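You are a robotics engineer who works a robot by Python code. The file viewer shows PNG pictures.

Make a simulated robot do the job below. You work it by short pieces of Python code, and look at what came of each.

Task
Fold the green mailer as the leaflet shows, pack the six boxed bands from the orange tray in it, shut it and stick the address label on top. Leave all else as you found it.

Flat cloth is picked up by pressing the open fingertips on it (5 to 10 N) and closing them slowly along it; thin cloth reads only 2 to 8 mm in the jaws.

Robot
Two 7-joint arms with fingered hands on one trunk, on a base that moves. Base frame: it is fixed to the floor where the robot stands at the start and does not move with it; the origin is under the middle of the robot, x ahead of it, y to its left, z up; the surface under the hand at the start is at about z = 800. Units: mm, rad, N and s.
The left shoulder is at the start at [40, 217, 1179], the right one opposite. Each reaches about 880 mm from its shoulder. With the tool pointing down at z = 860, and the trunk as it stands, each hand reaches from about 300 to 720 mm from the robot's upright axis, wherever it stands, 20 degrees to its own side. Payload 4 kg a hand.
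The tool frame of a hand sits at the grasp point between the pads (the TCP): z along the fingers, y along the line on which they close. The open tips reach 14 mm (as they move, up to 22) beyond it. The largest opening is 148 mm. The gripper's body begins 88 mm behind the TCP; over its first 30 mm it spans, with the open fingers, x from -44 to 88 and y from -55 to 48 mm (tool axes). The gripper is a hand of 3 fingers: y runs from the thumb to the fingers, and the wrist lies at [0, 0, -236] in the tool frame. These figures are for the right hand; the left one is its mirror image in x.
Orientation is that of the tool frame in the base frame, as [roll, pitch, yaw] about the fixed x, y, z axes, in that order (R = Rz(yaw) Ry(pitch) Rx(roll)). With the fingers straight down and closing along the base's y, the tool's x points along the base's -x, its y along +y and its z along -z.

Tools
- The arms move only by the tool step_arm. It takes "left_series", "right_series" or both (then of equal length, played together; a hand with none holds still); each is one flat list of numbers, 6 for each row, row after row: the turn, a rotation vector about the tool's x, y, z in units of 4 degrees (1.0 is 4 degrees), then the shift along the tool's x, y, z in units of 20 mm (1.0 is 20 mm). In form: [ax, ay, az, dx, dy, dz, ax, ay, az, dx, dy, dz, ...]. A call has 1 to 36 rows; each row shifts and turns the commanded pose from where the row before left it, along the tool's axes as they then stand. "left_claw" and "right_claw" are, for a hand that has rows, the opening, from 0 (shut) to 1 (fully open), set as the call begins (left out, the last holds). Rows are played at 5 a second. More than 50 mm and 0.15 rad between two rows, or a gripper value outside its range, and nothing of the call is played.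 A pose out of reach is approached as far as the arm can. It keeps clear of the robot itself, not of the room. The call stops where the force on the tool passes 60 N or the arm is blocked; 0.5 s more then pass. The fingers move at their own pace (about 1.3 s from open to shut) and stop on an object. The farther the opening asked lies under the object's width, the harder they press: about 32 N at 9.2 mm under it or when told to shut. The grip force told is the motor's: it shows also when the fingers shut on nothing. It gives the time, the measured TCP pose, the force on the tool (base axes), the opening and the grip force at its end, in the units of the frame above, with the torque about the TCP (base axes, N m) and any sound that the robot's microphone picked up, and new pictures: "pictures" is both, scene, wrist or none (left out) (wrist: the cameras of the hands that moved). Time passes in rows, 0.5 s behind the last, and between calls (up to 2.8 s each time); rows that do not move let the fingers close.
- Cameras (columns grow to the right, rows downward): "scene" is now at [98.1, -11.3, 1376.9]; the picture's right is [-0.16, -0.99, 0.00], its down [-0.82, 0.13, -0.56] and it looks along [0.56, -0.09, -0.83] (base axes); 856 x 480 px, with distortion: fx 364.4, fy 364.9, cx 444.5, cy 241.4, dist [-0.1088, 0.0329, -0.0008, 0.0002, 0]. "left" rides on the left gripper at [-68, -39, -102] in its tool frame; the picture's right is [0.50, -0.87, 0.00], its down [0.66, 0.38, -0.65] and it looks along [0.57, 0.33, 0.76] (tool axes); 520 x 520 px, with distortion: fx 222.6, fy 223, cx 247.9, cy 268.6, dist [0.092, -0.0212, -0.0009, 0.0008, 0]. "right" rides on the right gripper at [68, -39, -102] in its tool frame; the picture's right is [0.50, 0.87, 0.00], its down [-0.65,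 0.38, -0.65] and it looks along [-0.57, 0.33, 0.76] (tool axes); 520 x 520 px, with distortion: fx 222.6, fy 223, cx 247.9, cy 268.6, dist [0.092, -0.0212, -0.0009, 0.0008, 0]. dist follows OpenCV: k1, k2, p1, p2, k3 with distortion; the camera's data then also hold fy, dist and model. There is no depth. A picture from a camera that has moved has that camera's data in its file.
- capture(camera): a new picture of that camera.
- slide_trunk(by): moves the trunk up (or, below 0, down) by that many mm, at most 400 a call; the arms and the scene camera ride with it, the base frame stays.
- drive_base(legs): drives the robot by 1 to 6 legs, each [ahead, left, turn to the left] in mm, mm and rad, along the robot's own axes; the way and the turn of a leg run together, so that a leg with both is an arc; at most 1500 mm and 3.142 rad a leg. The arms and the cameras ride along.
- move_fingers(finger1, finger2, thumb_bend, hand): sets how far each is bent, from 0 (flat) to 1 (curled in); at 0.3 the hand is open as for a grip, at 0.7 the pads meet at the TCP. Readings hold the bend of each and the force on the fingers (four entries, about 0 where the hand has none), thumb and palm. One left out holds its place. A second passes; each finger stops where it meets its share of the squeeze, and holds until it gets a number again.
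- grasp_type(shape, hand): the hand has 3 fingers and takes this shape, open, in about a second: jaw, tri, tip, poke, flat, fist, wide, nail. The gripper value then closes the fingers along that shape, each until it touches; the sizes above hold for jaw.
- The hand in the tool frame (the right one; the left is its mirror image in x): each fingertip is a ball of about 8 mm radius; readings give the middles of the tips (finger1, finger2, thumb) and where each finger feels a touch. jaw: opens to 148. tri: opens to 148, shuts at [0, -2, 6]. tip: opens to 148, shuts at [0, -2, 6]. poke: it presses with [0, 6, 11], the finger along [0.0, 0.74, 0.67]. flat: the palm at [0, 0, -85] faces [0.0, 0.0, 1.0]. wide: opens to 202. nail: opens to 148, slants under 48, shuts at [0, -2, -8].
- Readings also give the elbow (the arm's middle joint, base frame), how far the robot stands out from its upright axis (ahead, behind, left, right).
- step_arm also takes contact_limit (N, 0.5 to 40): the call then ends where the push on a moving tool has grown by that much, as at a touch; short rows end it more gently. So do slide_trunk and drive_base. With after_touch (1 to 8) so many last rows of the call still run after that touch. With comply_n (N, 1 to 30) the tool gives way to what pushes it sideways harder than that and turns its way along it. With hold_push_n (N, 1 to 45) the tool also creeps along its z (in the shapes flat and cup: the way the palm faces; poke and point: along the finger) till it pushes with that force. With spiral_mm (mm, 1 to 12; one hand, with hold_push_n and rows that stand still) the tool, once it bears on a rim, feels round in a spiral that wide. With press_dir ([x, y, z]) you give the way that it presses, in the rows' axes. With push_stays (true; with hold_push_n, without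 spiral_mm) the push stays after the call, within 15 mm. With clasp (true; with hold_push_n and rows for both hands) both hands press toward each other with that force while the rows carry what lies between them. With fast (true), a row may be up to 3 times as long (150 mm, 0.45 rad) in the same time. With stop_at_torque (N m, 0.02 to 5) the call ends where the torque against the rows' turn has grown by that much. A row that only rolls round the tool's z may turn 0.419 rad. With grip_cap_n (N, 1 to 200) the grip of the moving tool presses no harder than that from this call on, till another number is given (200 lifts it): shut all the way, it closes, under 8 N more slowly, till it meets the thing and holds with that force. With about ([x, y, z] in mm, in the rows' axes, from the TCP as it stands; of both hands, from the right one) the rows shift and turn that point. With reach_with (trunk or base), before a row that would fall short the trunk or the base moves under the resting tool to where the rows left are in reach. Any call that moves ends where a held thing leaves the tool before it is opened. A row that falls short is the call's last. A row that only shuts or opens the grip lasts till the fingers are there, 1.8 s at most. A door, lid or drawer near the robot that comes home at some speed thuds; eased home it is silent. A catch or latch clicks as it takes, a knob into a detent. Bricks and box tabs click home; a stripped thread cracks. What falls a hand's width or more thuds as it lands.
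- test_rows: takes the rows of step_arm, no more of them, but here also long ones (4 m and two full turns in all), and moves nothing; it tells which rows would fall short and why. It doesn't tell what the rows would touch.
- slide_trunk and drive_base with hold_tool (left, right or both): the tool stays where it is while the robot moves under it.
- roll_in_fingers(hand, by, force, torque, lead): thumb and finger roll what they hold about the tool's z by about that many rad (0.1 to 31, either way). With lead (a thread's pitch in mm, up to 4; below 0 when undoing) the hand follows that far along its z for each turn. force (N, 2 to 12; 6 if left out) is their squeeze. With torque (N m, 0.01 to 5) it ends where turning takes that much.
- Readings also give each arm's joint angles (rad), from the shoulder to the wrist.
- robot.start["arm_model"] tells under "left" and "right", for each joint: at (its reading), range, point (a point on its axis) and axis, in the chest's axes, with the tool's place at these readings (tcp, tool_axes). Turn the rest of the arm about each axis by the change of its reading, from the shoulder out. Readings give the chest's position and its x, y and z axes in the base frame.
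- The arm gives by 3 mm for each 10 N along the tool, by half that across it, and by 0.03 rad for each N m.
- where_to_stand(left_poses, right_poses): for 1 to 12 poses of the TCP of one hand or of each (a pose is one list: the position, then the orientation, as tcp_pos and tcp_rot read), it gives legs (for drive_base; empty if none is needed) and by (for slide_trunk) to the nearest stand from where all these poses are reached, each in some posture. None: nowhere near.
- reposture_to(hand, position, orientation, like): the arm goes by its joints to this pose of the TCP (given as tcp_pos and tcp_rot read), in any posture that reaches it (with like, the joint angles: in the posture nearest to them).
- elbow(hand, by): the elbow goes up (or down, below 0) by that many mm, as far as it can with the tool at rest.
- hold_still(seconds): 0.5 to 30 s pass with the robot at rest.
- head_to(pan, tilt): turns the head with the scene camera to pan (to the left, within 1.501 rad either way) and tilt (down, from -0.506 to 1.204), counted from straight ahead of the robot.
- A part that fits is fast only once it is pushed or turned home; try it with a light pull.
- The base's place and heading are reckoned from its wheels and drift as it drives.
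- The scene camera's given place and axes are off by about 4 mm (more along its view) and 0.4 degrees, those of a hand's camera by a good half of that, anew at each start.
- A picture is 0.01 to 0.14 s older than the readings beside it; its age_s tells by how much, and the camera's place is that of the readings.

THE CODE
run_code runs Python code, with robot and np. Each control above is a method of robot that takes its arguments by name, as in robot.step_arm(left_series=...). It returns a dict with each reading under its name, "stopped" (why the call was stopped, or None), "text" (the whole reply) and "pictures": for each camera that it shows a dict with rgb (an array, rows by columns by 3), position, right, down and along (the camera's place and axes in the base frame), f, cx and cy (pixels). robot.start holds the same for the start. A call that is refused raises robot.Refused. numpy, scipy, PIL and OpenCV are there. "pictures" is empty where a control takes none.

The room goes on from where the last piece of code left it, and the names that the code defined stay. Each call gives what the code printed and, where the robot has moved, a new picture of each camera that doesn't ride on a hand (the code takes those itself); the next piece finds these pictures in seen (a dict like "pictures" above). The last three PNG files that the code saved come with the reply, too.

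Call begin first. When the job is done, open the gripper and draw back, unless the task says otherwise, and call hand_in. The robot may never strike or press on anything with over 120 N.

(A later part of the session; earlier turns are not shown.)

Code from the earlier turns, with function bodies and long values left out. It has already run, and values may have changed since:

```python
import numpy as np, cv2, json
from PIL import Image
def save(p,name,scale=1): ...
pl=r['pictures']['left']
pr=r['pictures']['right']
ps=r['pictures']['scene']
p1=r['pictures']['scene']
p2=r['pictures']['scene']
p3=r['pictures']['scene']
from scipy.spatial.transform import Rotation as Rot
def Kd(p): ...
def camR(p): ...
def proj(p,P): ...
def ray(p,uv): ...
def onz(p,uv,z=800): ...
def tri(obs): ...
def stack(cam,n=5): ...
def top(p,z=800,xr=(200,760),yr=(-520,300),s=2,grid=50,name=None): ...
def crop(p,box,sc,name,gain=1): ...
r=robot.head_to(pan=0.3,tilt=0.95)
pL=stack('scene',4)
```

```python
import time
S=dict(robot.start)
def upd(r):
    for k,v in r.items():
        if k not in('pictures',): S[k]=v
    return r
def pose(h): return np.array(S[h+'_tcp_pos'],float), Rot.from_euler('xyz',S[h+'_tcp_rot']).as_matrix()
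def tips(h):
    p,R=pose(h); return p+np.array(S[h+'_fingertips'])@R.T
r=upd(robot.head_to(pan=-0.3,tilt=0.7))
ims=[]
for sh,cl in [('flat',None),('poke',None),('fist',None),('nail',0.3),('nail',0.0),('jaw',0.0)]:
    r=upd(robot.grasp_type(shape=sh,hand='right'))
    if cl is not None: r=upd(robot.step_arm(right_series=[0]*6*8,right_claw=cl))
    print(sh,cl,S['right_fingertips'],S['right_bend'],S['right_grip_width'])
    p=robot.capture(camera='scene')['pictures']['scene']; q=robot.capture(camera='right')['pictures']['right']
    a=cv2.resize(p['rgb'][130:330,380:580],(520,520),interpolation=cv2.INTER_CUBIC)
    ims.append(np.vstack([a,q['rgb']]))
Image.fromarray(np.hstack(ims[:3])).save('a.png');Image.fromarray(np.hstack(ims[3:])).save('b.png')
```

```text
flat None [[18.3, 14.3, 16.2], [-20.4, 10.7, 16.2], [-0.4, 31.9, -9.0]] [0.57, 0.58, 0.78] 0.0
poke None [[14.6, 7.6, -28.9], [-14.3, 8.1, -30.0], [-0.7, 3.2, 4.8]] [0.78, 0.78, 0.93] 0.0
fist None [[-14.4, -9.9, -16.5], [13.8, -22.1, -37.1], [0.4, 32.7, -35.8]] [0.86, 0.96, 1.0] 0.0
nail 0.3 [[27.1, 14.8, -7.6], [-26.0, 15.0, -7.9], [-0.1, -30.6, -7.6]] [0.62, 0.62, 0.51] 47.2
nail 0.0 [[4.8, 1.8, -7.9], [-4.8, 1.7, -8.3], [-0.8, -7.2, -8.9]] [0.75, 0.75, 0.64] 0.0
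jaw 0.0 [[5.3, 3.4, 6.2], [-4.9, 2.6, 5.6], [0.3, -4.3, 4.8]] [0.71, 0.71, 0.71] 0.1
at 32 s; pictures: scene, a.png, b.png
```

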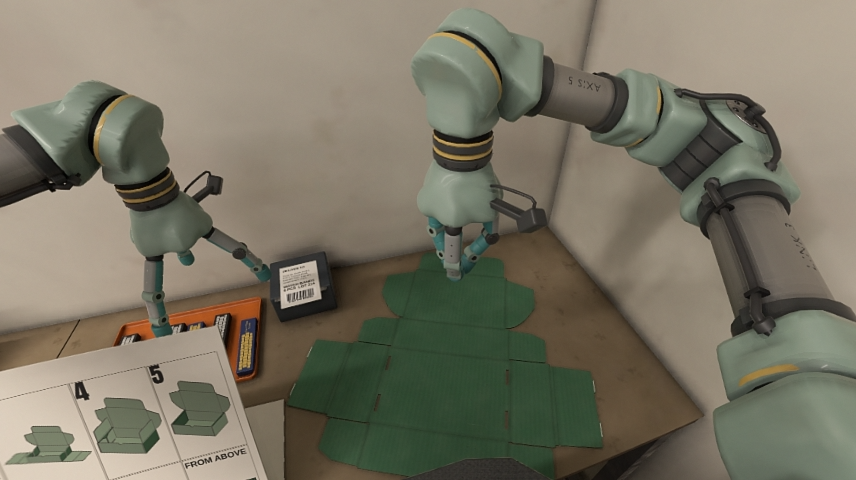

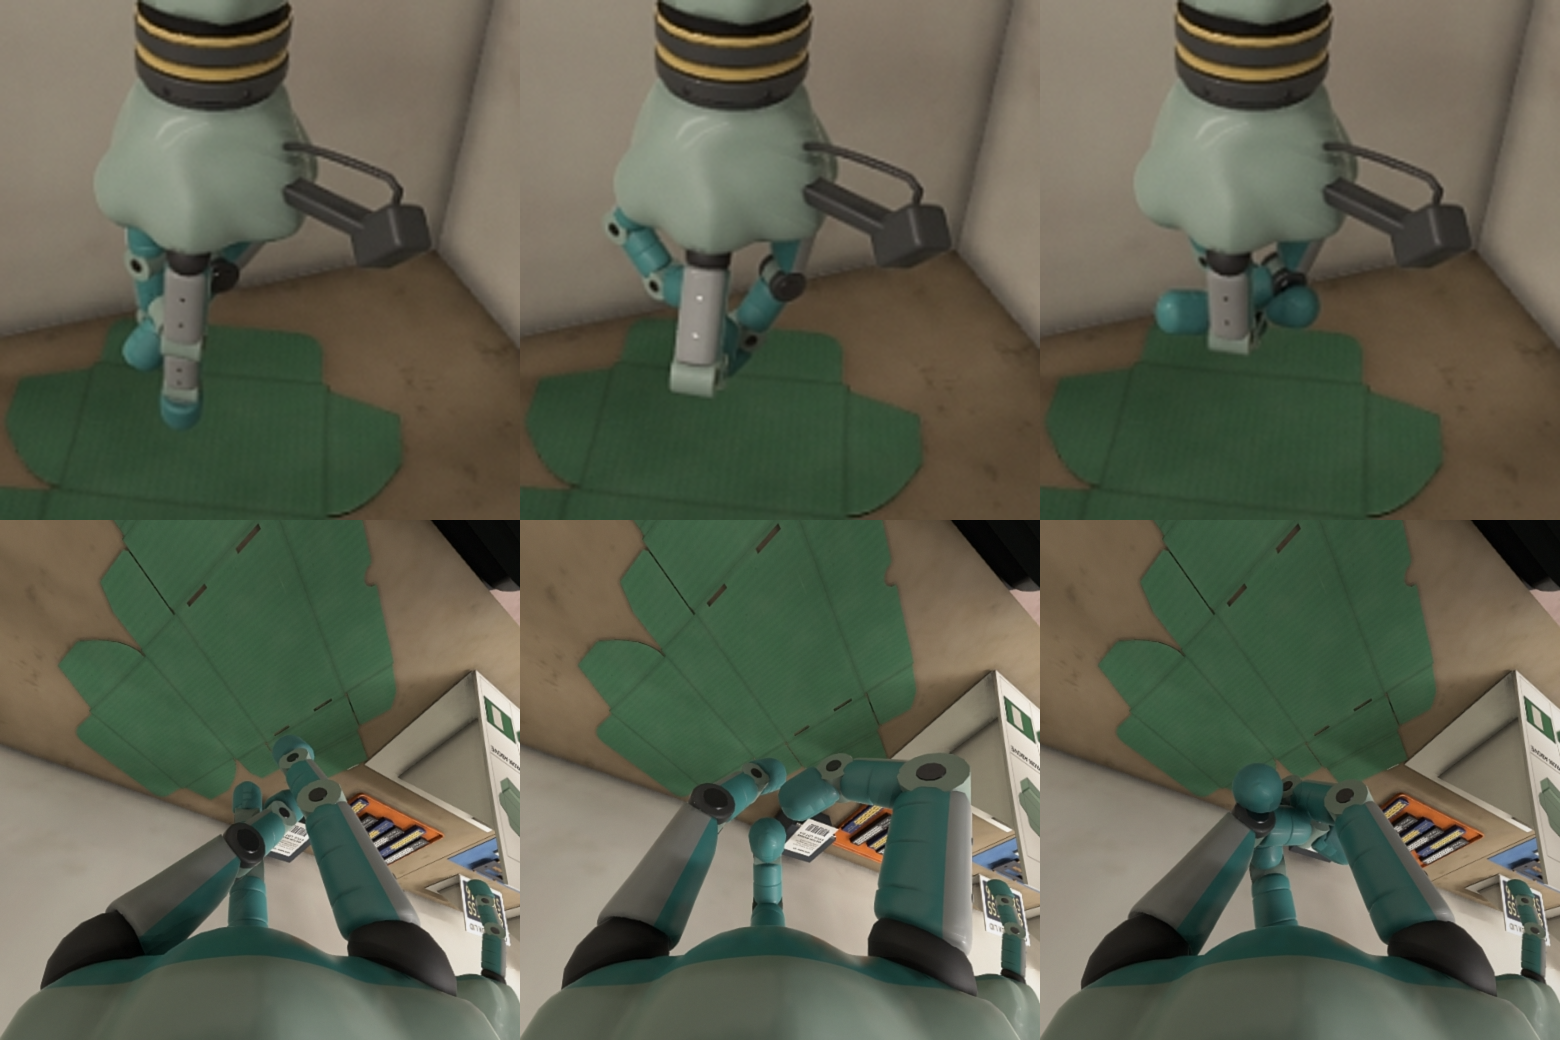

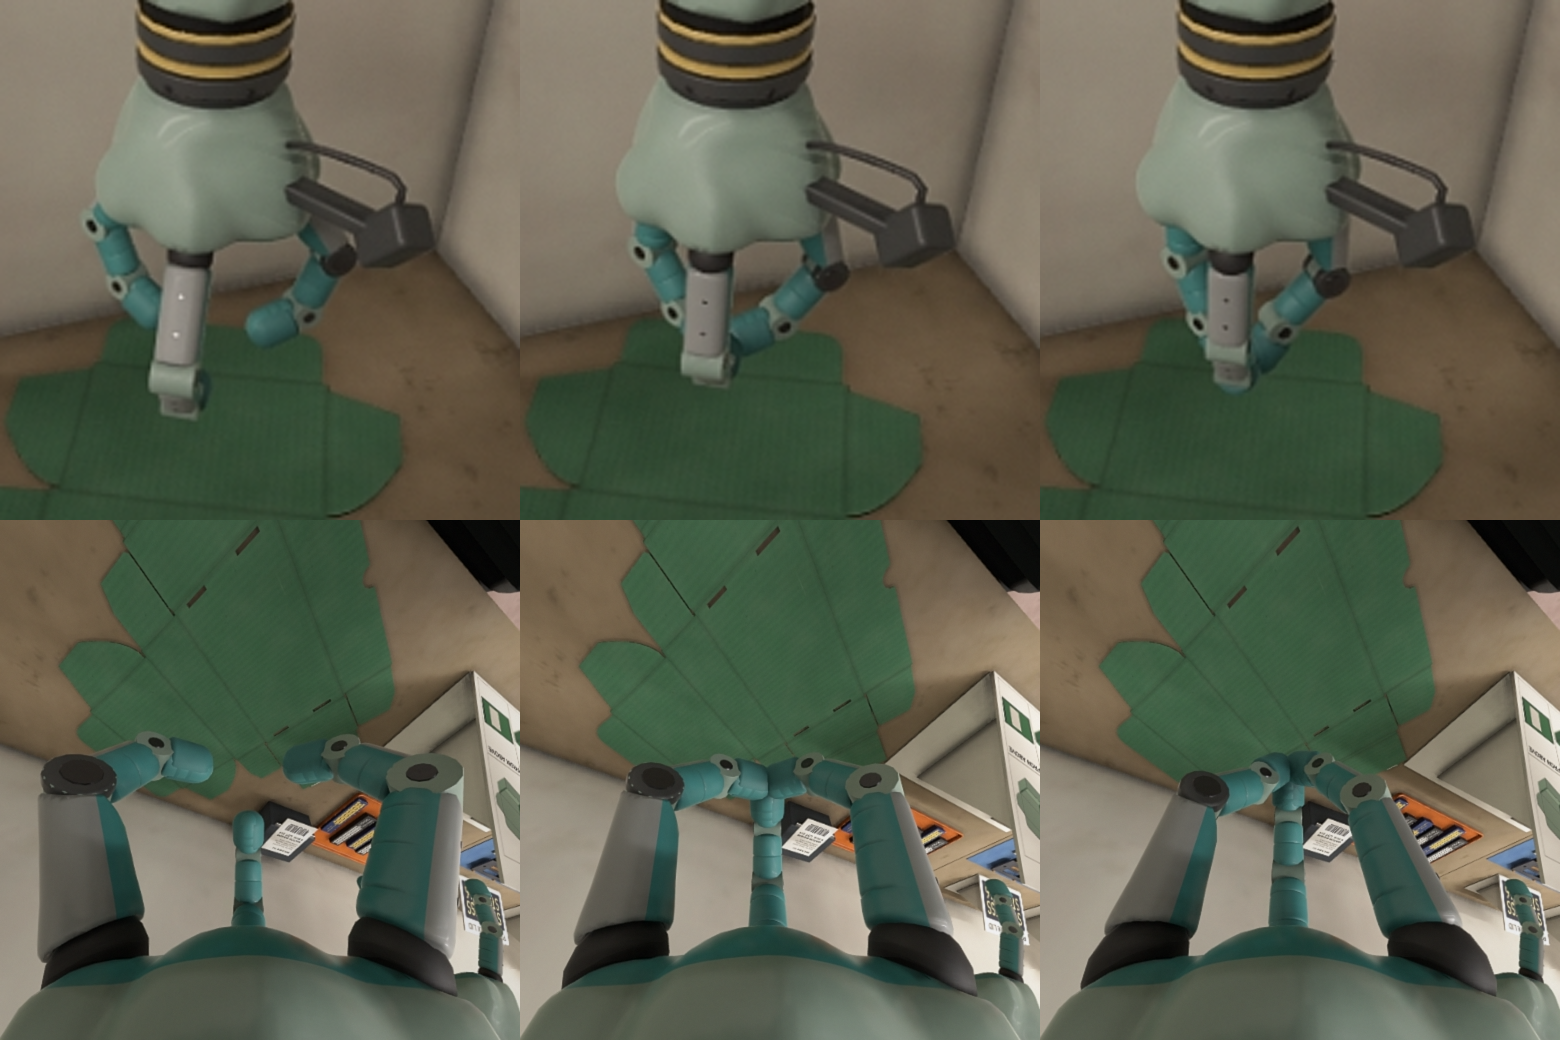

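```python
r=upd(robot.grasp_type(shape='jaw',hand='right'))
print(S['right_fingertips'])
ims=[]
for b in [0,0.1,0.2,0.3,0.4,0.5,0.6,0.7,0.8,0.9,1.0]:
    r=upd(robot.move_fingers(finger1=0.3,finger2=0.3,thumb_bend=b,hand='right'))
    r=upd(robot.hold_still(seconds=0.5))
    print(b,S['right_fingertips'][2],S['right_bend'])
    if b in (0,0.2,0.4,0.6,0.8,1.0):
        p=robot.capture(camera='scene')['pictures']['scene']
        ims.append(cv2.resize(p['rgb'][130:330,380:580],(520,520),interpolation=cv2.INTER_CUBIC))
Image.fromarray(np.vstack([np.hstack(ims[:3]),np.hstack(ims[3:])])).save('a.png')
r=upd(robot.grasp_type(shape='jaw',hand='right'))
for c in [0.8,0.6,0.4,0.2,0.1]:
    r=upd(robot.step_arm(right_series=[0]*6*4,right_claw=c)); print(c,S['right_fingertips'],S['right_bend'],S['right_grip_width'])
r=upd(robot.grasp_type(shape='nail',hand='right'))
for c in [1,0.8,0.6,0.5,0.4,0.33,0.2,0.1]:
    r=upd(robot.step_arm(right_series=[0]*6*4,right_claw=c)); print('nail',c,S['right_fingertips'],S['right_bend'],S['right_grip_width'])
r=upd(robot.grasp_type(shape='wide',hand='right'));print(S['right_fingertips'])
r=upd(robot.grasp_type(shape='jaw',hand='right'))
```

```text
[[69.5, 40.6, 7.6], [-67.6, 38.2, 7.6], [0.0, -78.5, 7.2]]
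0 [0.6, -111.3, -13.5] [0.3, 0.3, 0.0]
0.1 [0.5, -104.3, -7.1] [0.3, 0.3, 0.09]
0.2 [0.0, -93.6, 0.5] [0.3, 0.3, 0.2]
0.3 [-0.3, -82.0, 6.6] [0.3, 0.3, 0.25]
0.4 [-0.1, -62.1, 5.2] [0.3, 0.3, 0.38]
0.5 [0.1, -43.1, 5.2] [0.3, 0.3, 0.43]
0.6 [-0.5, -25.7, 5.6] [0.3, 0.3, 0.6]
0.7 [0.3, -7.6, 6.2] [0.3, 0.3, 0.7]
0.8 [-0.4, 8.5, -5.3] [0.3, 0.3, 0.81]
0.9 [0.2, 21.4, -26.5] [0.3, 0.3, 0.93]
1.0 [-0.5, 26.7, -40.8] [0.3, 0.3, 1.0]
0.8 [[57.7, 32.6, 6.6], [-58.1, 34.4, 5.6], [-0.3, -67.0, 6.8]] [0.38, 0.38, 0.39] 115.9
0.6 [[44.6, 26.8, 5.3], [-45.0, 26.3, 5.1], [0.0, -53.5, 6.6]] [0.46, 0.46, 0.46] 88.6
0.4 [[33.0, 19.4, 6.4], [-33.1, 18.8, 5.8], [0.3, -36.6, 6.8]] [0.54, 0.54, 0.54] 59.9
0.2 [[19.0, 11.5, 5.9], [-18.9, 11.5, 6.1], [0.1, -23.8, 6.1]] [0.62, 0.62, 0.62] 28.9
0.1 [[12.8, 7.0, 5.6], [-12.9, 6.9, 6.6], [0.9, -14.9, 6.1]] [0.67, 0.67, 0.66] 15.1
nail 1 [[71.3, 40.7, 6.3], [-71.2, 40.7, 5.9], [0.3, -81.6, 6.0]] [0.3, 0.3, 0.3] 147.2
nail 0.8 [[57.8, 34.3, 5.5], [-57.8, 32.7, 6.5], [-0.3, -67.7, 5.6]] [0.38, 0.38, 0.39] 116.9
nail 0.6 [[44.1, 25.7, 6.4], [-45.1, 25.6, 6.1], [0.1, -52.3, 5.1]] [0.46, 0.46, 0.45] 87.8
nail 0.5 [[38.9, 21.8, 5.6], [-37.8, 22.0, 5.6], [-0.1, -44.4, 6.2]] [0.5, 0.5, 0.5] 72.7
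nail 0.4 [[32.0, 19.8, -1.1], [-32.2, 18.8, -2.0], [-0.4, -37.2, -2.0]] [0.56, 0.56, 0.46] 58.1
nail 0.33 [[27.6, 15.7, -6.8], [-28.2, 15.9, -8.1], [-0.4, -33.3, -8.0]] [0.6, 0.6, 0.48] 49.4
nail 0.2 [[19.1, 11.0, -8.0], [-18.6, 11.4, -8.1], [1.3, -22.5, -9.0]] [0.67, 0.67, 0.55] 29.3
nail 0.1 [[12.7, 7.6, -7.9], [-12.9, 8.2, -7.1], [0.0, -16.0, -8.4]] [0.71, 0.71, 0.59] 15.2
[[93.7, 54.3, -11.2], [-94.2, 53.1, -11.4], [0.7, -106.7, -11.5]]
at 74 s; pictures: scene, a.png
```

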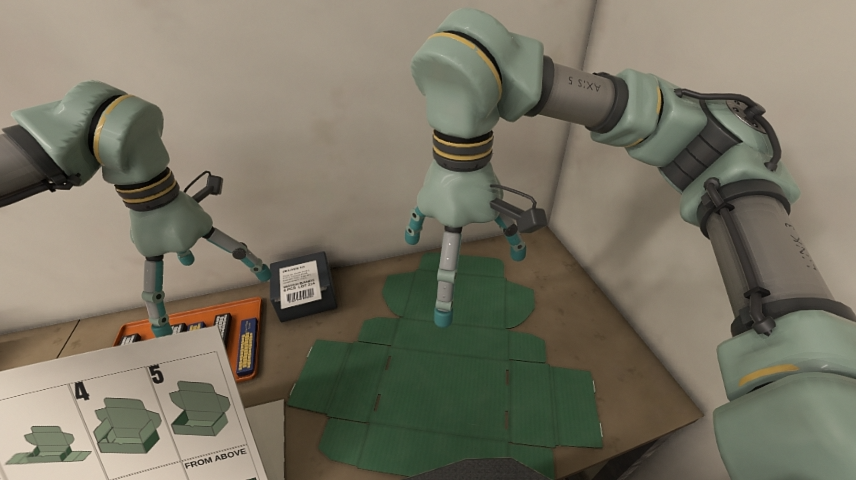

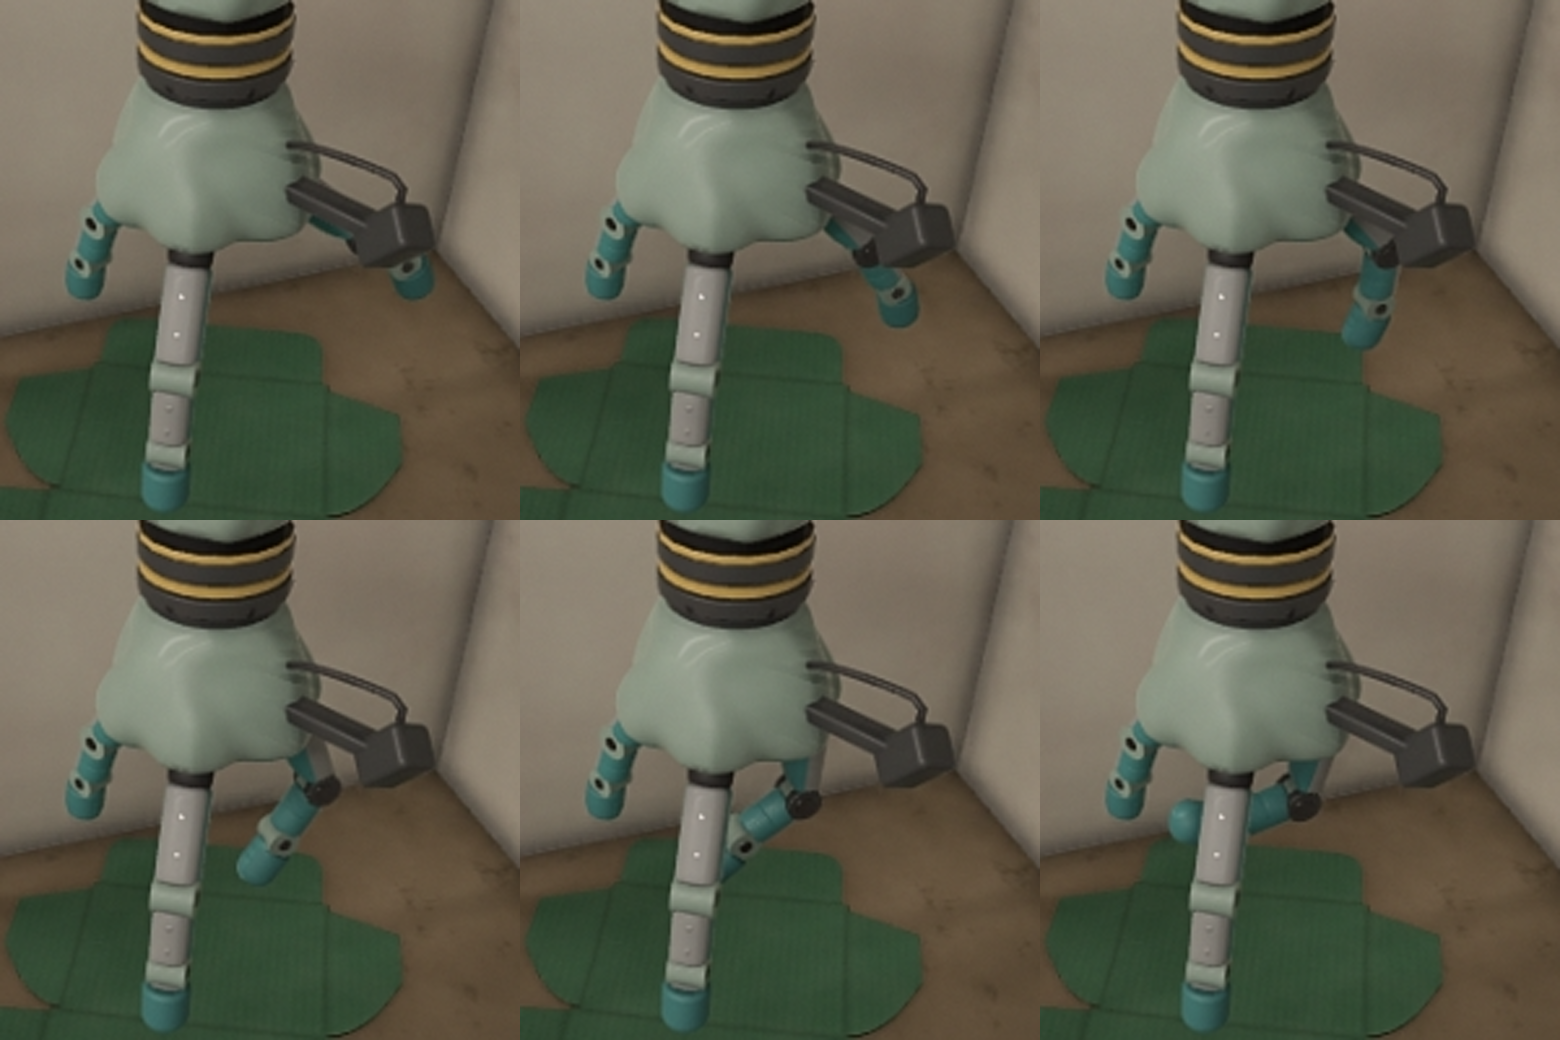

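```python
CMD={h:pose(h) for h in('left','right')}
RD=np.diag([-1.,1,-1])
def Rz(d): return Rot.from_euler('z',d,degrees=True).as_matrix()
def Rv(axis,d): a=np.array(axis,float); return Rot.from_rotvec(a/np.linalg.norm(a)*np.radians(d)).as_matrix()
def sync(h): CMD[h]=pose(h)
def interp(start,wps,mm=20,deg=5):
    out=[];p0,R0=start
    for p1,R1 in wps:
        p1=np.array(p1,float); R1=R0 if R1 is None else R1
        w=Rot.from_matrix(R0.T@R1).as_rotvec()
        n=max(1,int(np.ceil(max(np.linalg.norm(p1-p0)/mm,np.degrees(np.linalg.norm(w))/deg)-1e-6)))
        for i in range(1,n+1): out.append((p0+(p1-p0)*i/n,R0@Rot.from_rotvec(w*i/n).as_matrix()))
        p0,R0=p1,R1
    return out
def torows(start,ps):
    rows=[];p0,R0=start
    for p1,R1 in ps:
        rows+=list(np.degrees(Rot.from_matrix(R0.T@R1).as_rotvec())/4)+list(R0.T@(p1-p0)/20); p0,R0=p1,R1
    return [float(x) for x in rows]
def rep(h):
    p,R=pose(h); e=np.degrees(np.linalg.norm(Rot.from_matrix(CMD[h][1].T@R).as_rotvec()))
    print(f"{h[0]} t={S['t']} p={p} err={np.round(p-CMD[h][0],1)} {e:.1f}deg F={S[h+'_ft_force']} ff={S[h+'_finger forces']} w={S[h+'_grip_width']} elb={S[h+'_elbow']}")
KNOWN=None
def extra(r):
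    t=[l for l in r['text'].split('\n') if not any(l.startswith(k) for k in('t:','left_','right_','trunk travel','robot x','stands out','chest ','head pan'))]
    if t: print('  >>',' | '.join(t))
    for k in r:
        if 'touch' in k or 'sound' in k: print('  ',k,r[k])
def play(paths,quiet=False,**kw):
    n=max(len(v) for v in paths.values())
    paths={h:v+[v[-1]]*(n-len(v)) for h,v in paths.items()}
    for i in range(0,n,36):
        a={h+'_series':torows(CMD[h],v[i:i+36]) for h,v in paths.items()}
        r=upd(robot.step_arm(**a,**kw)); extra(r)
        if r['stopped']:
            print('STOPPED',r['stopped'])
            for h in paths: sync(h)
            break
        for h,v in paths.items(): CMD[h]=v[i:i+36][-1]
    if not quiet:
        for h in paths: rep(h)
    return r
def go(h,*wps,mm=25,deg=6,claw=None,**kw):
    wps=[w if (isinstance(w,tuple) and len(w)==2) else (w,None) for w in wps]
    if claw is not None: kw[h+'_claw']=claw
    return play({h:interp(CMD[h],wps,mm,deg)},**kw)
def test(h,*wps,mm=45,deg=8):
    wps=[w if (isinstance(w,tuple) and len(w)==2) else (w,None) for w in wps]
    ps=interp(CMD[h],wps,mm,deg)
    if len(ps)>36: ps=interp(CMD[h],wps,150,25)
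    r=robot.test_rows(**{h+'_series':torows(CMD[h],ps)}); print('TEST',len(ps),r['text'][:900]); return r
def cap(c): return robot.capture(camera=c)['pictures'][c]
test('right',([400,-145,1030],RD))
go('right',([400,-145,1030],Rz(-25)@RD))
print(S['right_tcp_rot'],S['right_joint angles'])
c1=stack('right',3)
top(c1,z=801,xr=(180,780),yr=(-450,200),name='t.png')
```

```text
TEST 2 every row is in reach
right fingertips at the last pose, as now bent (base frame): [[327.0, -103.0, 1025.0], [471.0, -103.0, 1026.0], [399.0, -227.0, 1025.0]]
  >> right joints allow a turn about the tool's z of: [0.698, -5.934]
r t=75.9 p=[ 399.2 -144.7 1030.4] err=[-0.8  0.3  0.4] 0.4deg F=[0.3, -1.0, -0.7] ff=[0.0, 0.0, 0.0, 0.1, 0.0, 0.0] w=147.3 elb=[351.6, -406.7, 1192.3]
[-3.139, 0.005, 2.702] [1.585, 0.635, -1.265, 2.138, -2.246, 2.314, 2.686]
at 76 s; pictures: scene, t.png
```

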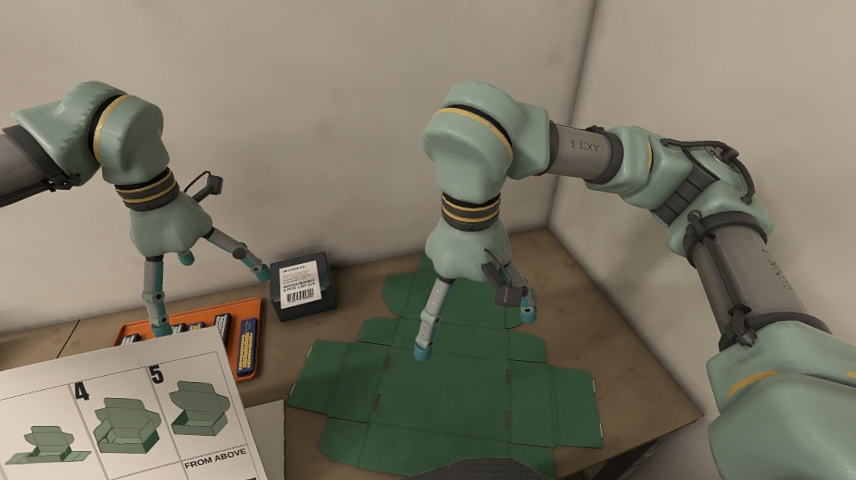

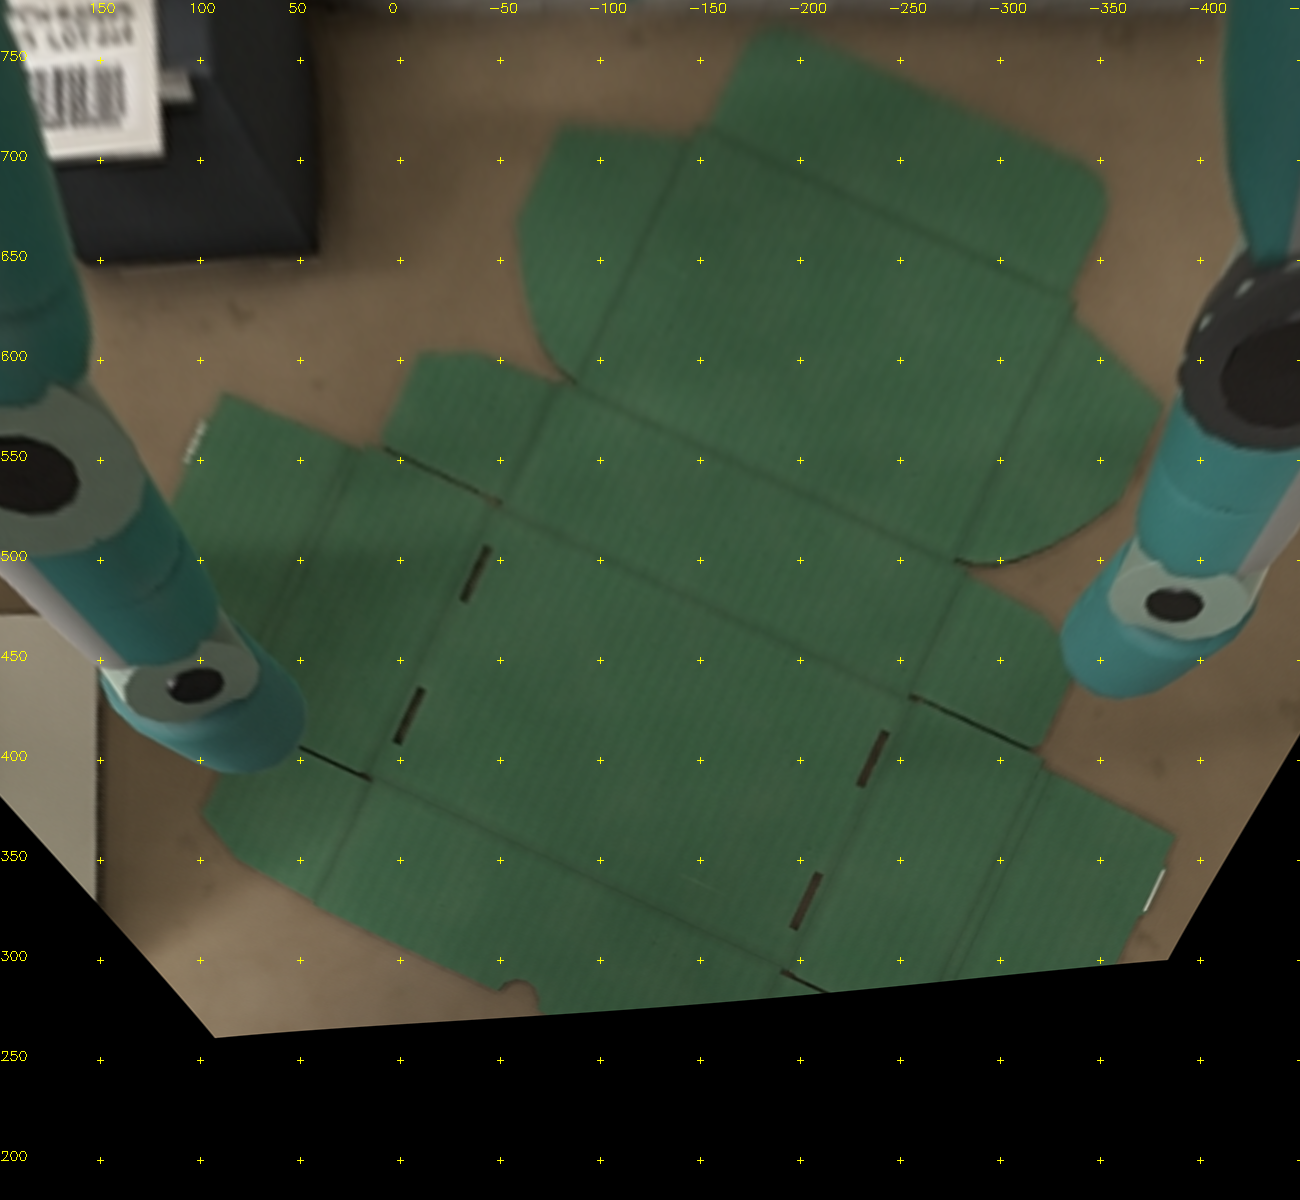

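```python
print('leaflet TR',tri([(ps,(266.5,188.5)),(pL,(421.5,163.5)),(p1,(572,203.5)),(pl,(None,None))][:3]))
print('BR',onz(pl,[(680/2,540/2),(610/2,370/2),(220/2,572/2)],803))
views=[]
def addview(h):
    p=stack(h,2); p['tcp']=pose(h); p['h']=h; views.append(p); return p
c1['tcp']=pose('right');c1['h']='right';views.append(c1)
for yaw,pos in [(30,[420,-145,1030]),(90,[430,-150,1030]),(150,[430,-130,1030]),(210,[420,-130,1020]),(120,[430,-130,970])]:
    go('right',(pos,Rz(yaw)@RD),deg=8); addview('right')
ims=[top(v,z=801,xr=(230,630),yr=(-350,100),s=1.2) for v in views]
Image.fromarray(np.vstack([np.hstack(ims[:3]),np.hstack(ims[3:])])).save('t.png')
```

```text
leaflet TR (array([ 408.3399995 ,  147.7036737 , 1071.17327457]), [array([0. , 1.2]), array([ 0.5, -0.4]), array([ 0.1, -0.6])])
BR [[275.30318606 150.79606705 803.        ]
 [464.76396127 150.85355425 803.        ]
 [467.43886163 567.82080226 803.        ]]
  >> right joints allow a turn about the tool's z of: [1.745, -4.887]
r t=77.7 p=[ 418.3 -145.9 1030.9] err=[-1.7 -0.9  0.9] 0.3deg F=[-0.6, 0.1, -0.2] ff=[0.1, 0.0, 0.0, 0.1, 0.0, 0.1] w=147.3 elb=[345.9, -410.4, 1224.4]
  >> right joints allow a turn about the tool's z of: [2.793, -3.665]
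r t=79.8 p=[ 427.6 -148.6 1031. ] err=[-2.4  1.4  1. ] 0.2deg F=[0.0, 0.0, -0.2] ff=[0.1, 0.1, 0.0, 0.0, 0.0, 0.0] w=147.3 elb=[338.7, -416.4, 1248.4]
  >> right joints allow a turn about the tool's z of: [3.84, -2.793]
r t=81.9 p=[ 429.8 -131.1 1031.1] err=[-0.2 -1.1  1.1] 0.2deg F=[0.6, -0.4, -0.4] ff=[0.0, 0.1, 0.0, 0.0, 0.0, 0.0] w=147.3 elb=[346.6, -395.8, 1273.1]
  >> right joints allow a turn about the tool's z of: [4.887, -1.745]
r t=83.9 p=[ 419.1 -129.5 1022. ] err=[-0.9  0.5  2. ] 0.3deg F=[0.6, 0.6, 0.0] ff=[0.1, 0.0, 0.1, 0.1, 0.0, 0.0] w=147.3 elb=[342.5, -399.3, 1281.8]
  >> right joints allow a turn about the tool's z of: [3.316, -3.316]
r t=86.8 p=[ 429.8 -129.8  969.5] err=[-0.2  0.2 -0.5] 0.2deg F=[-0.9, 0.0, -0.2] ff=[0.0, 0.0, 0.1, 0.0, 0.1, 0.0] w=147.3 elb=[354.6, -402.8, 1216.2]
at 87 s; pictures: scene, t.png
```

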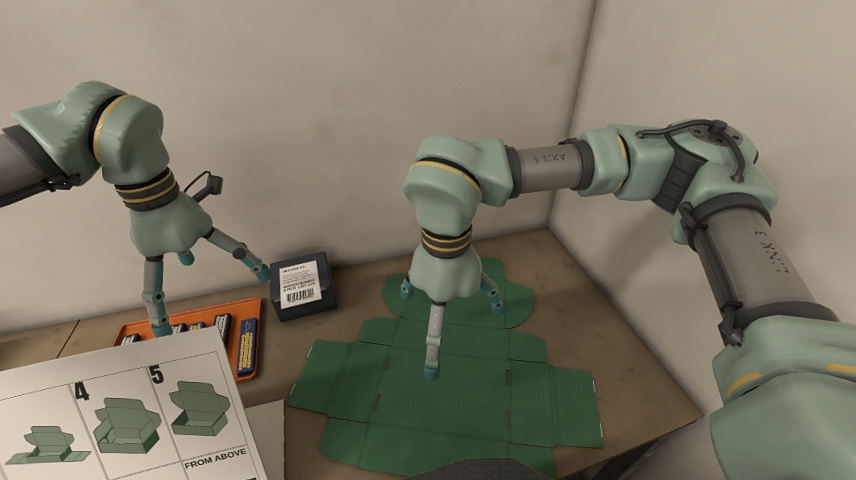

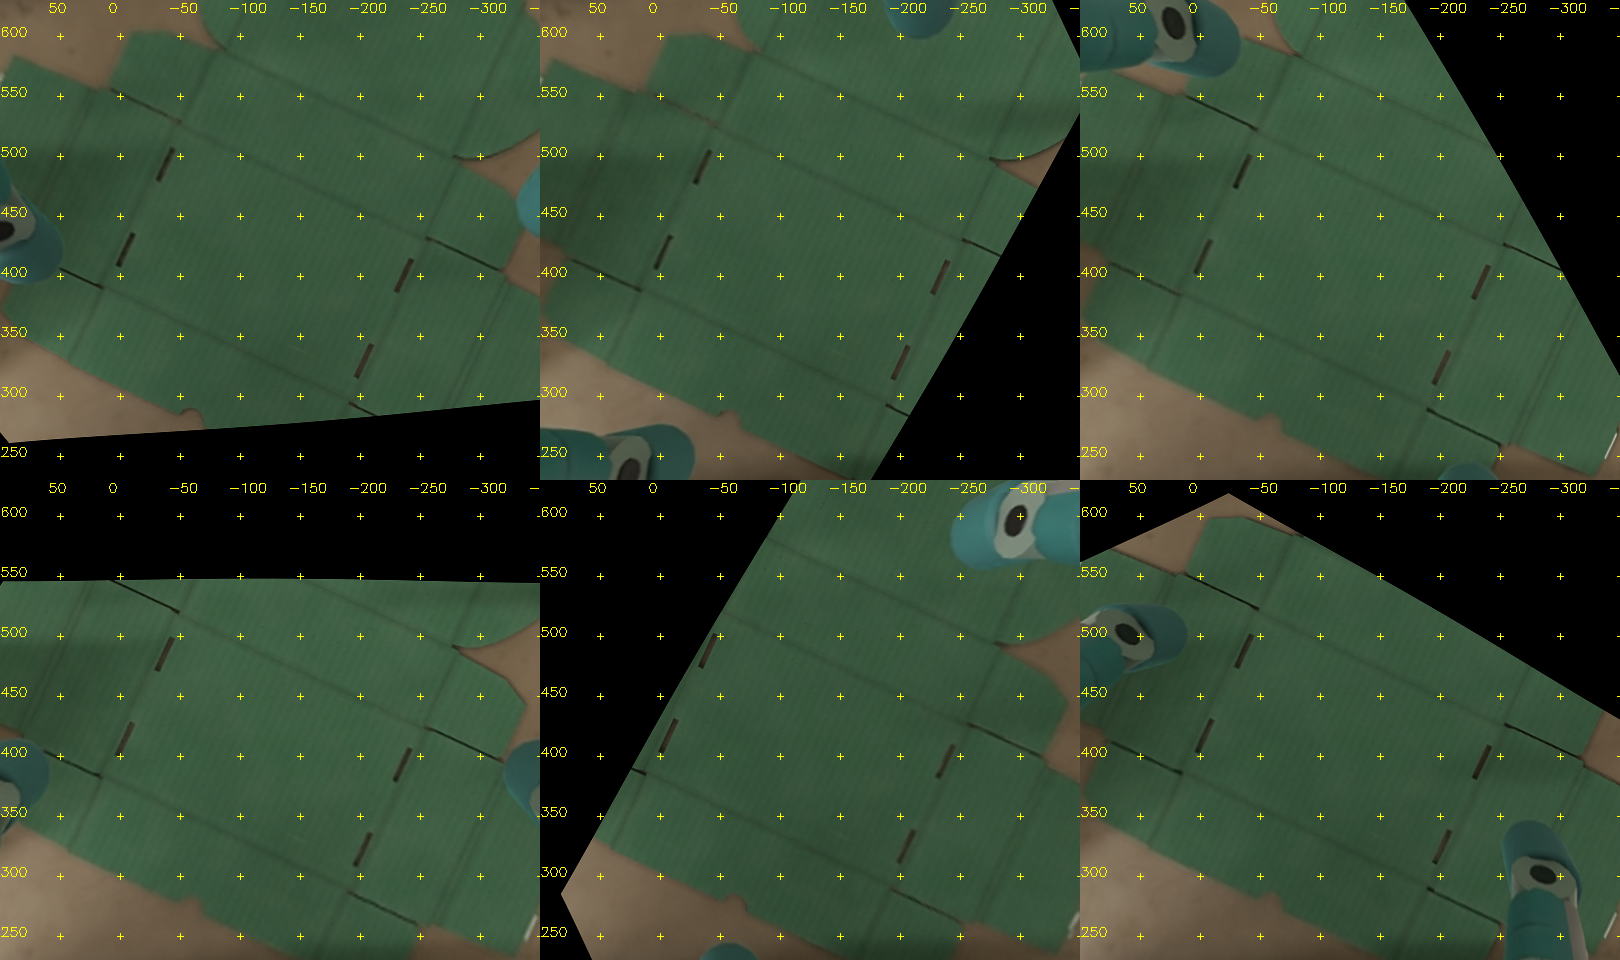

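```python
R0=Rz(120)@RD
go('right',([420,-130,840],R0),claw=0.1)
r=go('right',[420,-130,805],mm=2,contact_limit=2.0)
print(r['text'])
print(tips('right'))
go('right',[420,-130,850])
go('right',([450,-400,850],R0))
r=go('right',[450,-400,805],mm=2,contact_limit=2.0)
print(tips('right'))
go('right',[450,-400,870])
```

```text
>> right joints allow a turn about the tool's z of: [2.967, -3.665]
r t=88.5 p=[ 418.4 -129.7  839.2] err=[-1.6  0.3 -0.8] 0.2deg F=[0.1, -0.1, 0.1] ff=[0.1, 0.1, 0.1, 0.1, 0.0, 0.0] w=45.3 elb=[354.1, -393.7, 1134.6]
  >> right joints allow a turn about the tool's z of: [2.967, -3.84] | stopped in row 14 (right hand): the force on the tool changed by as much as was asked; the commanded pose now lies on the row's line, as far along as the tool got
   right_touch [None, None, [-0.9, -16.8, 15.0]]
STOPPED stopped in row 14 (right hand): the force on the tool changed by as much as was asked; the commanded pose now lies on the row's line, as far along as the tool got
r t=91.9 p=[ 420.9 -130.1  816.6] err=[0. 0. 0.] 0.0deg F=[-0.6, 1.1, 2.2] ff=[0.0, 0.1, 0.1, 0.0, 1.6, 0.1] w=15.2 elb=[353.4, -395.9, 1119.5]
t: 91.9
left_tcp_pos: [546.9, 202.7, 1027.7]
left_tcp_rot: [3.141, -0.001, -3.141]
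left_ft_force: [0.7, 0.4, 0.0]
left_wrist_torque: [0.0, 0.02, 0.03]
left_grip_width: 147.7
left_finger_force: 0.1
left_shape: jaw
left_bend: [0.3, 0.3, 0.3]
left_finger forces: [0.1, 0.0, 0.0, 0.0, 0.1, 0.0]
left_fingertips: [[-70.7, 41.5, 5.6], [70.8, 40.4, 6.5], [0.3, -82.2, 6.5]]
left_joint angles: [1.792, 0.614, -1.649, 1.531, -2.051, 1.99, -1.314]
left_elbow: [350.9, 403.4, 1247.3]
right_tcp_pos: [420.9, -130.1, 816.6]
right_tcp_rot: [-3.139, -0.003, -1.046]
right_ft_force: [-0.6, 1.1, 2.2]
right_wrist_torque: [0.01, 0.0, 0.0]
right_grip_width: 15.2
right_finger_force: 0.0
right_shape: jaw
right_bend: [0.66, 0.66, 0.66]
right_finger forces: [0.0, 0.1, 0.1, 0.0, 1.6, 0.1]
right_fingertips: [[12.9, 7.8, 6.1], [-13.0, 7.9, 5.6], [0.0, -14.6, 6.8]]
right_touch: [-, -, [-0.9, -16.8, 15.0]]
right_joint angles: [1.405, 0.59, -1.773, 2.009, -2.325, 1.634, 0.447]
right_elbow: [353.4, -395.9, 1119.5]
right joints allow a turn about the tool's z of: [2.967, -3.84]
trunk travel left (down, up): [-350.0, 156.0]
robot x, y, heading: [-3.9, 1.9, -0.003]
stands out: [642.0, 276.0, 473.0, 462.0]
chest position: [5.1, 0.4, 1177.6]
chest axes: [[1.0, 0.0, -0.0048], [0.0, 1.0, -0.0003], [0.0048, 0.0003, 1.0]]
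head pan, tilt: [-0.298, 0.7]
stopped in row 14 (right hand): the force on the tool changed by as much as was asked; the commanded pose now lies on the row's line, as far along as the tool got
[[ 420.63593102 -145.17998452  810.51852531]
 [ 407.57072222 -122.81500735  810.94056223]
 [ 433.56059893 -122.79361106  809.83790598]]
  >> right joints allow a turn about the tool's z of: [2.967, -3.665]
r t=92.8 p=[ 416.6 -130.   850.2] err=[-3.4  0.   0.2] 0.1deg F=[0.1, 0.4, -0.4] ff=[0.0, 0.0, 0.1, 0.0, 0.0, 0.0] w=15.2 elb=[353.6, -399.5, 1142.1]
  >> right joints allow a turn about the tool's z of: [3.316, -3.316] | the right forearm leant on something, up to 20 N | stops so far: 1 | stopped in row 7 (right hand): the arm was blocked (forearm on something outside); the commanded pose is now the measured one
STOPPED stopped in row 7 (right hand): the arm was blocked (forearm on something outside); the commanded pose is now the measured one
r t=94.5 p=[ 431.2 -248.2  849.4] err=[0. 0. 0.] 0.0deg F=[-0.3, 0.1, 0.0] ff=[0.1, 0.0, 0.0, 0.0, 0.0, 0.0] w=15.2 elb=[291.7, -483.9, 1153.9]
  >> right joints allow a turn about the tool's z of: [3.491, -3.316] | the right forearm leant on something, up to 62 N | hardest press of base, trunk or arm so far: 61 N | stops so far: 2 | stopped in row 13 (right hand): the arm was blocked (forearm on something outside); the commanded pose is now the measured one
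STOPPED stopped in row 13 (right hand): the arm was blocked (forearm on something outside); the commanded pose is now the measured one
r t=97.9 p=[ 432.  -254.5  847.8] err=[0. 0. 0.] 0.0deg F=[-0.1, -0.6, 0.1] ff=[0.0, 0.0, 0.0, 0.0, 0.0, 0.0] w=15.2 elb=[283.8, -484.6, 1152.9]
[[ 432.11453449 -269.55034985  841.6409537 ]
 [ 418.51497097 -247.50783082  842.14018003]
 [ 445.54949892 -246.09794253  842.22088633]]
  >> right joints allow a turn about the tool's z of: [3.316, -3.316] | the right forearm leant on something, up to 27 N | hardest press of base, trunk or arm so far: 61 N | stops so far: 3 | stopped in row 1 (right hand): the arm was blocked; the commanded pose is now the measured one
STOPPED stopped in row 1 (right hand): the arm was blocked; the commanded pose is now the measured one
r t=98.5 p=[ 434.6 -249.5  845.2] err=[0. 0. 0.] 0.0deg F=[0.7, 0.1, 0.1] ff=[0.1, 0.0, 0.0, 0.1, 0.1, 0.1] w=15.2 elb=[290.2, -483.9, 1156.0]
at 99 s; hardest press of base, trunk or arm so far: 61 N; pictures: scene
```

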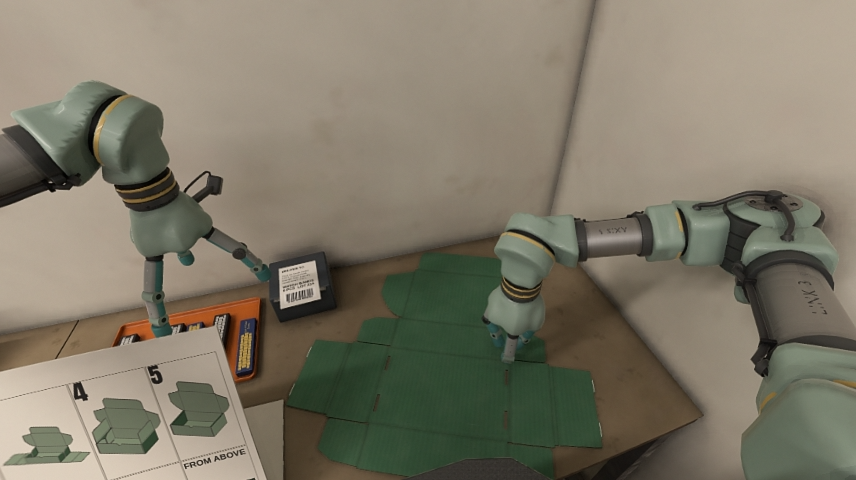

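```python
class Halt(Exception): pass
def extra(r):
    t=[l for l in r['text'].split('\n') if not any(l.startswith(k) for k in('t:','left_','right_','trunk travel','robot x','stands out','chest ','head pan','right joints allow','left joints allow','hardest press','stops so far'))]
    if t: print('  >>',' | '.join(t))
def play(paths,quiet=False,**kw):
    n=max(len(v) for v in paths.values())
    paths={h:v+[v[-1]]*(n-len(v)) for h,v in paths.items()}
    for i in range(0,n,36):
        a={h+'_series':torows(CMD[h],v[i:i+36]) for h,v in paths.items()}
        r=upd(robot.step_arm(**a,**kw)); extra(r)
        if r['stopped']:
            for h in paths: sync(h)
            if not('changed by as much as was asked' in r['stopped']):
                for h in paths: rep(h)
                raise Halt(r['stopped'])
            break
        for h,v in paths.items(): CMD[h]=v[i:i+36][-1]
        if 'leant on' in r['text'] or 'fell short' in r['text'] or 'fall short' in r['text']:
            for h in paths: rep(h)
            raise Halt('leant/short')
    if not quiet:
        for h in paths: rep(h)
    return r
go('right',([435,-200,860],R0),mm=15)
go('right',([430,-140,900],R0),mm=15)
print(S['stands out'],S['right_joint angles'])
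```

```text
r t=99.8 p=[ 433.4 -199.8  860.2] err=[-1.6  0.2  0.2] 0.3deg F=[0.4, 0.2, -0.7] ff=[0.0, 0.1, 0.0, 0.0, 0.1, 0.0] w=15.2 elb=[320.8, -451.0, 1154.8]
r t=101.3 p=[ 428.2 -140.7  899.2] err=[-1.8 -0.7 -0.8] 0.2deg F=[0.4, 0.4, -0.4] ff=[0.1, 0.0, 0.0, 0.1, 0.0, 0.1] w=15.2 elb=[350.5, -409.5, 1170.8]
[641.0, 276.0, 473.0, 474.0] [1.559, 0.632, -1.696, 2.046, -2.183, 1.749, 0.353]
at 101 s; hardest press of base, trunk or arm so far: 61 N; pictures: scene
```

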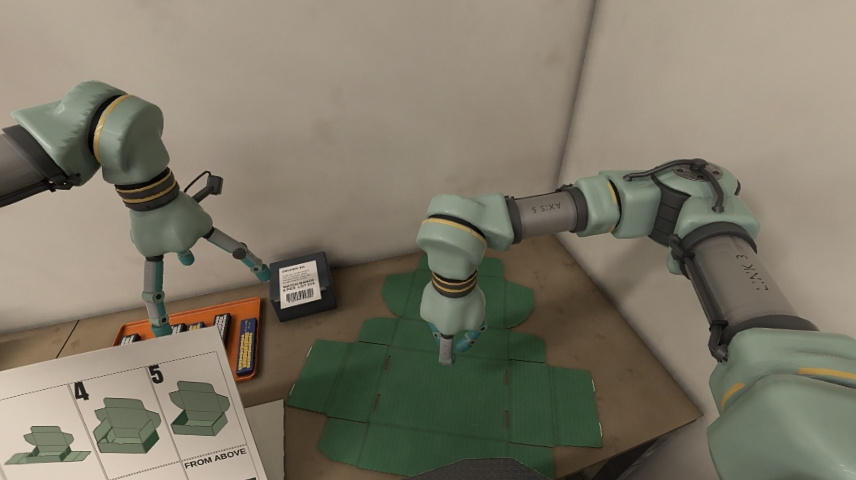

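```python
from scipy.optimize import least_squares
ZB=801.7
slots0=np.array([[490,-38],[419,-5],[398,-235],[326,-203]],float)
def findslots(p,guess=slots0,z=ZB):
    out=[]
    for g in guess:
        s=4; xr=(g[0]-26,g[0]+26); yr=(g[1]-20,g[1]+20)
        im=top(p,z,xr,yr,s,0).astype(float)
        if (im.sum(2)==0).mean()>0.0: out.append(None); continue
        m=(im[...,0]-im[...,1])/(im[...,0]+im[...,1]+1); m=cv2.GaussianBlur(m,(0,0),2)
        w=m-np.median(m); th=w>0.45*w.max()
        n,lab,st,ce=cv2.connectedComponentsWithStats(th.astype(np.uint8)); k=1+np.argmax(st[1:,4])
        if st[k,4]<800 or st[k,4]>3500: out.append(None); continue
        c=ce[k]; P=[xr[1]-c[1]/s,yr[1]-c[0]/s,z]; out.append(proj(p,P)[0])
    return out
ps['h']='scene';pL['h']='scene';pr['h']='right';pl['h']='left';p1['h']='scene';p3['h']='scene'
pS=stack('scene',3);pS['h']='scene'
allv=views+[pr,ps,pL,p1,p3]
obs=[]
for i,v in enumerate(allv):
    g=slots0-([5,-4] if v['h']=='scene' else [0,0])
    f=findslots(v,g); print(v['h'],[None if u is None else np.round(onz(v,u,ZB)[0,:2],1).tolist() for u in f])
    obs+=[(i,j,u) for j,u in enumerate(f) if u is not None]
def corr(p,c):
    q=dict(p); R=camR(p); q['position']=p['position']+R.T@c[:3]; R2=Rot.from_rotvec(np.radians(c[3:6])).as_matrix()@R
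    q['right'],q['down'],q['along']=R2; return q
def res(x):
    C={'right':x[:6],'scene':x[6:12]}; P=np.c_[x[12:20].reshape(4,2),np.full(4,x[20])]
    e=[(proj(corr(allv[i],C[allv[i]['h']]),P[j])[0]-u)/0.4 for i,j,u in obs]
    return np.r_[np.ravel(e),x[:3]/2.5,x[3:6]/0.25,x[6:9]/4,x[9:12]/0.4,(x[20]-ZB+.7)/1]
sol=least_squares(res,np.r_[np.zeros(12),slots0.ravel(),ZB],loss='soft_l1'); print(np.round(sol.x,2)); print(np.round(res(sol.x)[:2*len(obs)].reshape(-1,2)*.4,1).tolist())
```

```text
right [[492.6, -38.6], [422.6, -5.5], [400.4, -236.0], [329.9, -203.0]]
right [[491.1, -36.4], [421.8, -4.3], [399.2, -233.2], None]
right [[489.3, -37.3], [417.8, -3.6], [395.8, -234.0], [325.5, -201.3]]
right [[485.4, -37.2], [415.3, -4.6], [394.4, -235.4], [323.2, -202.3]]
right [None, None, [397.6, -237.8], [325.8, -204.5]]
right [[488.4, -37.4], [418.3, -4.7], [396.2, -234.7], [325.6, -201.5]]
right [[493.4, -37.0], [423.8, -4.9], [401.3, -234.5], None]
scene [[481.0, -32.2], [411.0, 0.2], [389.7, -229.1], [319.2, -196.8]]
scene [[478.5, -34.7], [409.3, -2.6], [388.1, -231.9], [317.8, -199.6]]
scene [[478.7, -37.8], [408.3, -5.2], None, None]
scene [[486.4, -30.6], None, [395.3, -227.8], [324.8, -195.4]]
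[-1.5000e-01  2.9000e-01 -2.1200e+00 -3.7000e-01 -1.3000e-01  1.1000e-01
  2.3500e+00 -5.1100e+00 -1.4000e-01 -2.2000e-01 -1.6000e-01  4.0000e-02
  4.9006e+02 -3.7680e+01  4.1945e+02 -4.9800e+00  3.9807e+02 -2.3657e+02
  3.2676e+02 -2.0373e+02  8.0057e+02]
[[0.0, 0.1], [-0.3, -0.1], [0.1, 0.2], [-0.0, -0.1], [-0.2, 0.3], [0.4, 0.4], [-0.4, -0.3], [0.1, 0.9], [-0.6, 0.1], [-1.1, -0.0], [-0.8, 0.3], [0.6, -2.2], [0.4, -1.5], [0.2, -0.6], [0.4, -0.5], [-0.6, 0.6], [0.1, 0.5], [0.3, 0.4], [0.1, 0.2], [-0.5, 0.2], [0.1, 0.1], [0.2, -0.1], [0.7, -0.4], [0.2, -0.6], [0.0, 0.1], [0.0, 0.0], [0.0, 0.1], [0.0, 0.0], [0.1, -0.2], [-0.1, 0.1], [-0.1, -0.0], [-0.1, 0.1], [-0.1, -0.1], [0.3, -0.2], [-0.1, -0.1], [-0.0, 0.0], [0.0, 0.0]]
at 101 s; hardest press of base, trunk or arm so far: 61 N; pictures: none, as the robot has not moved
```

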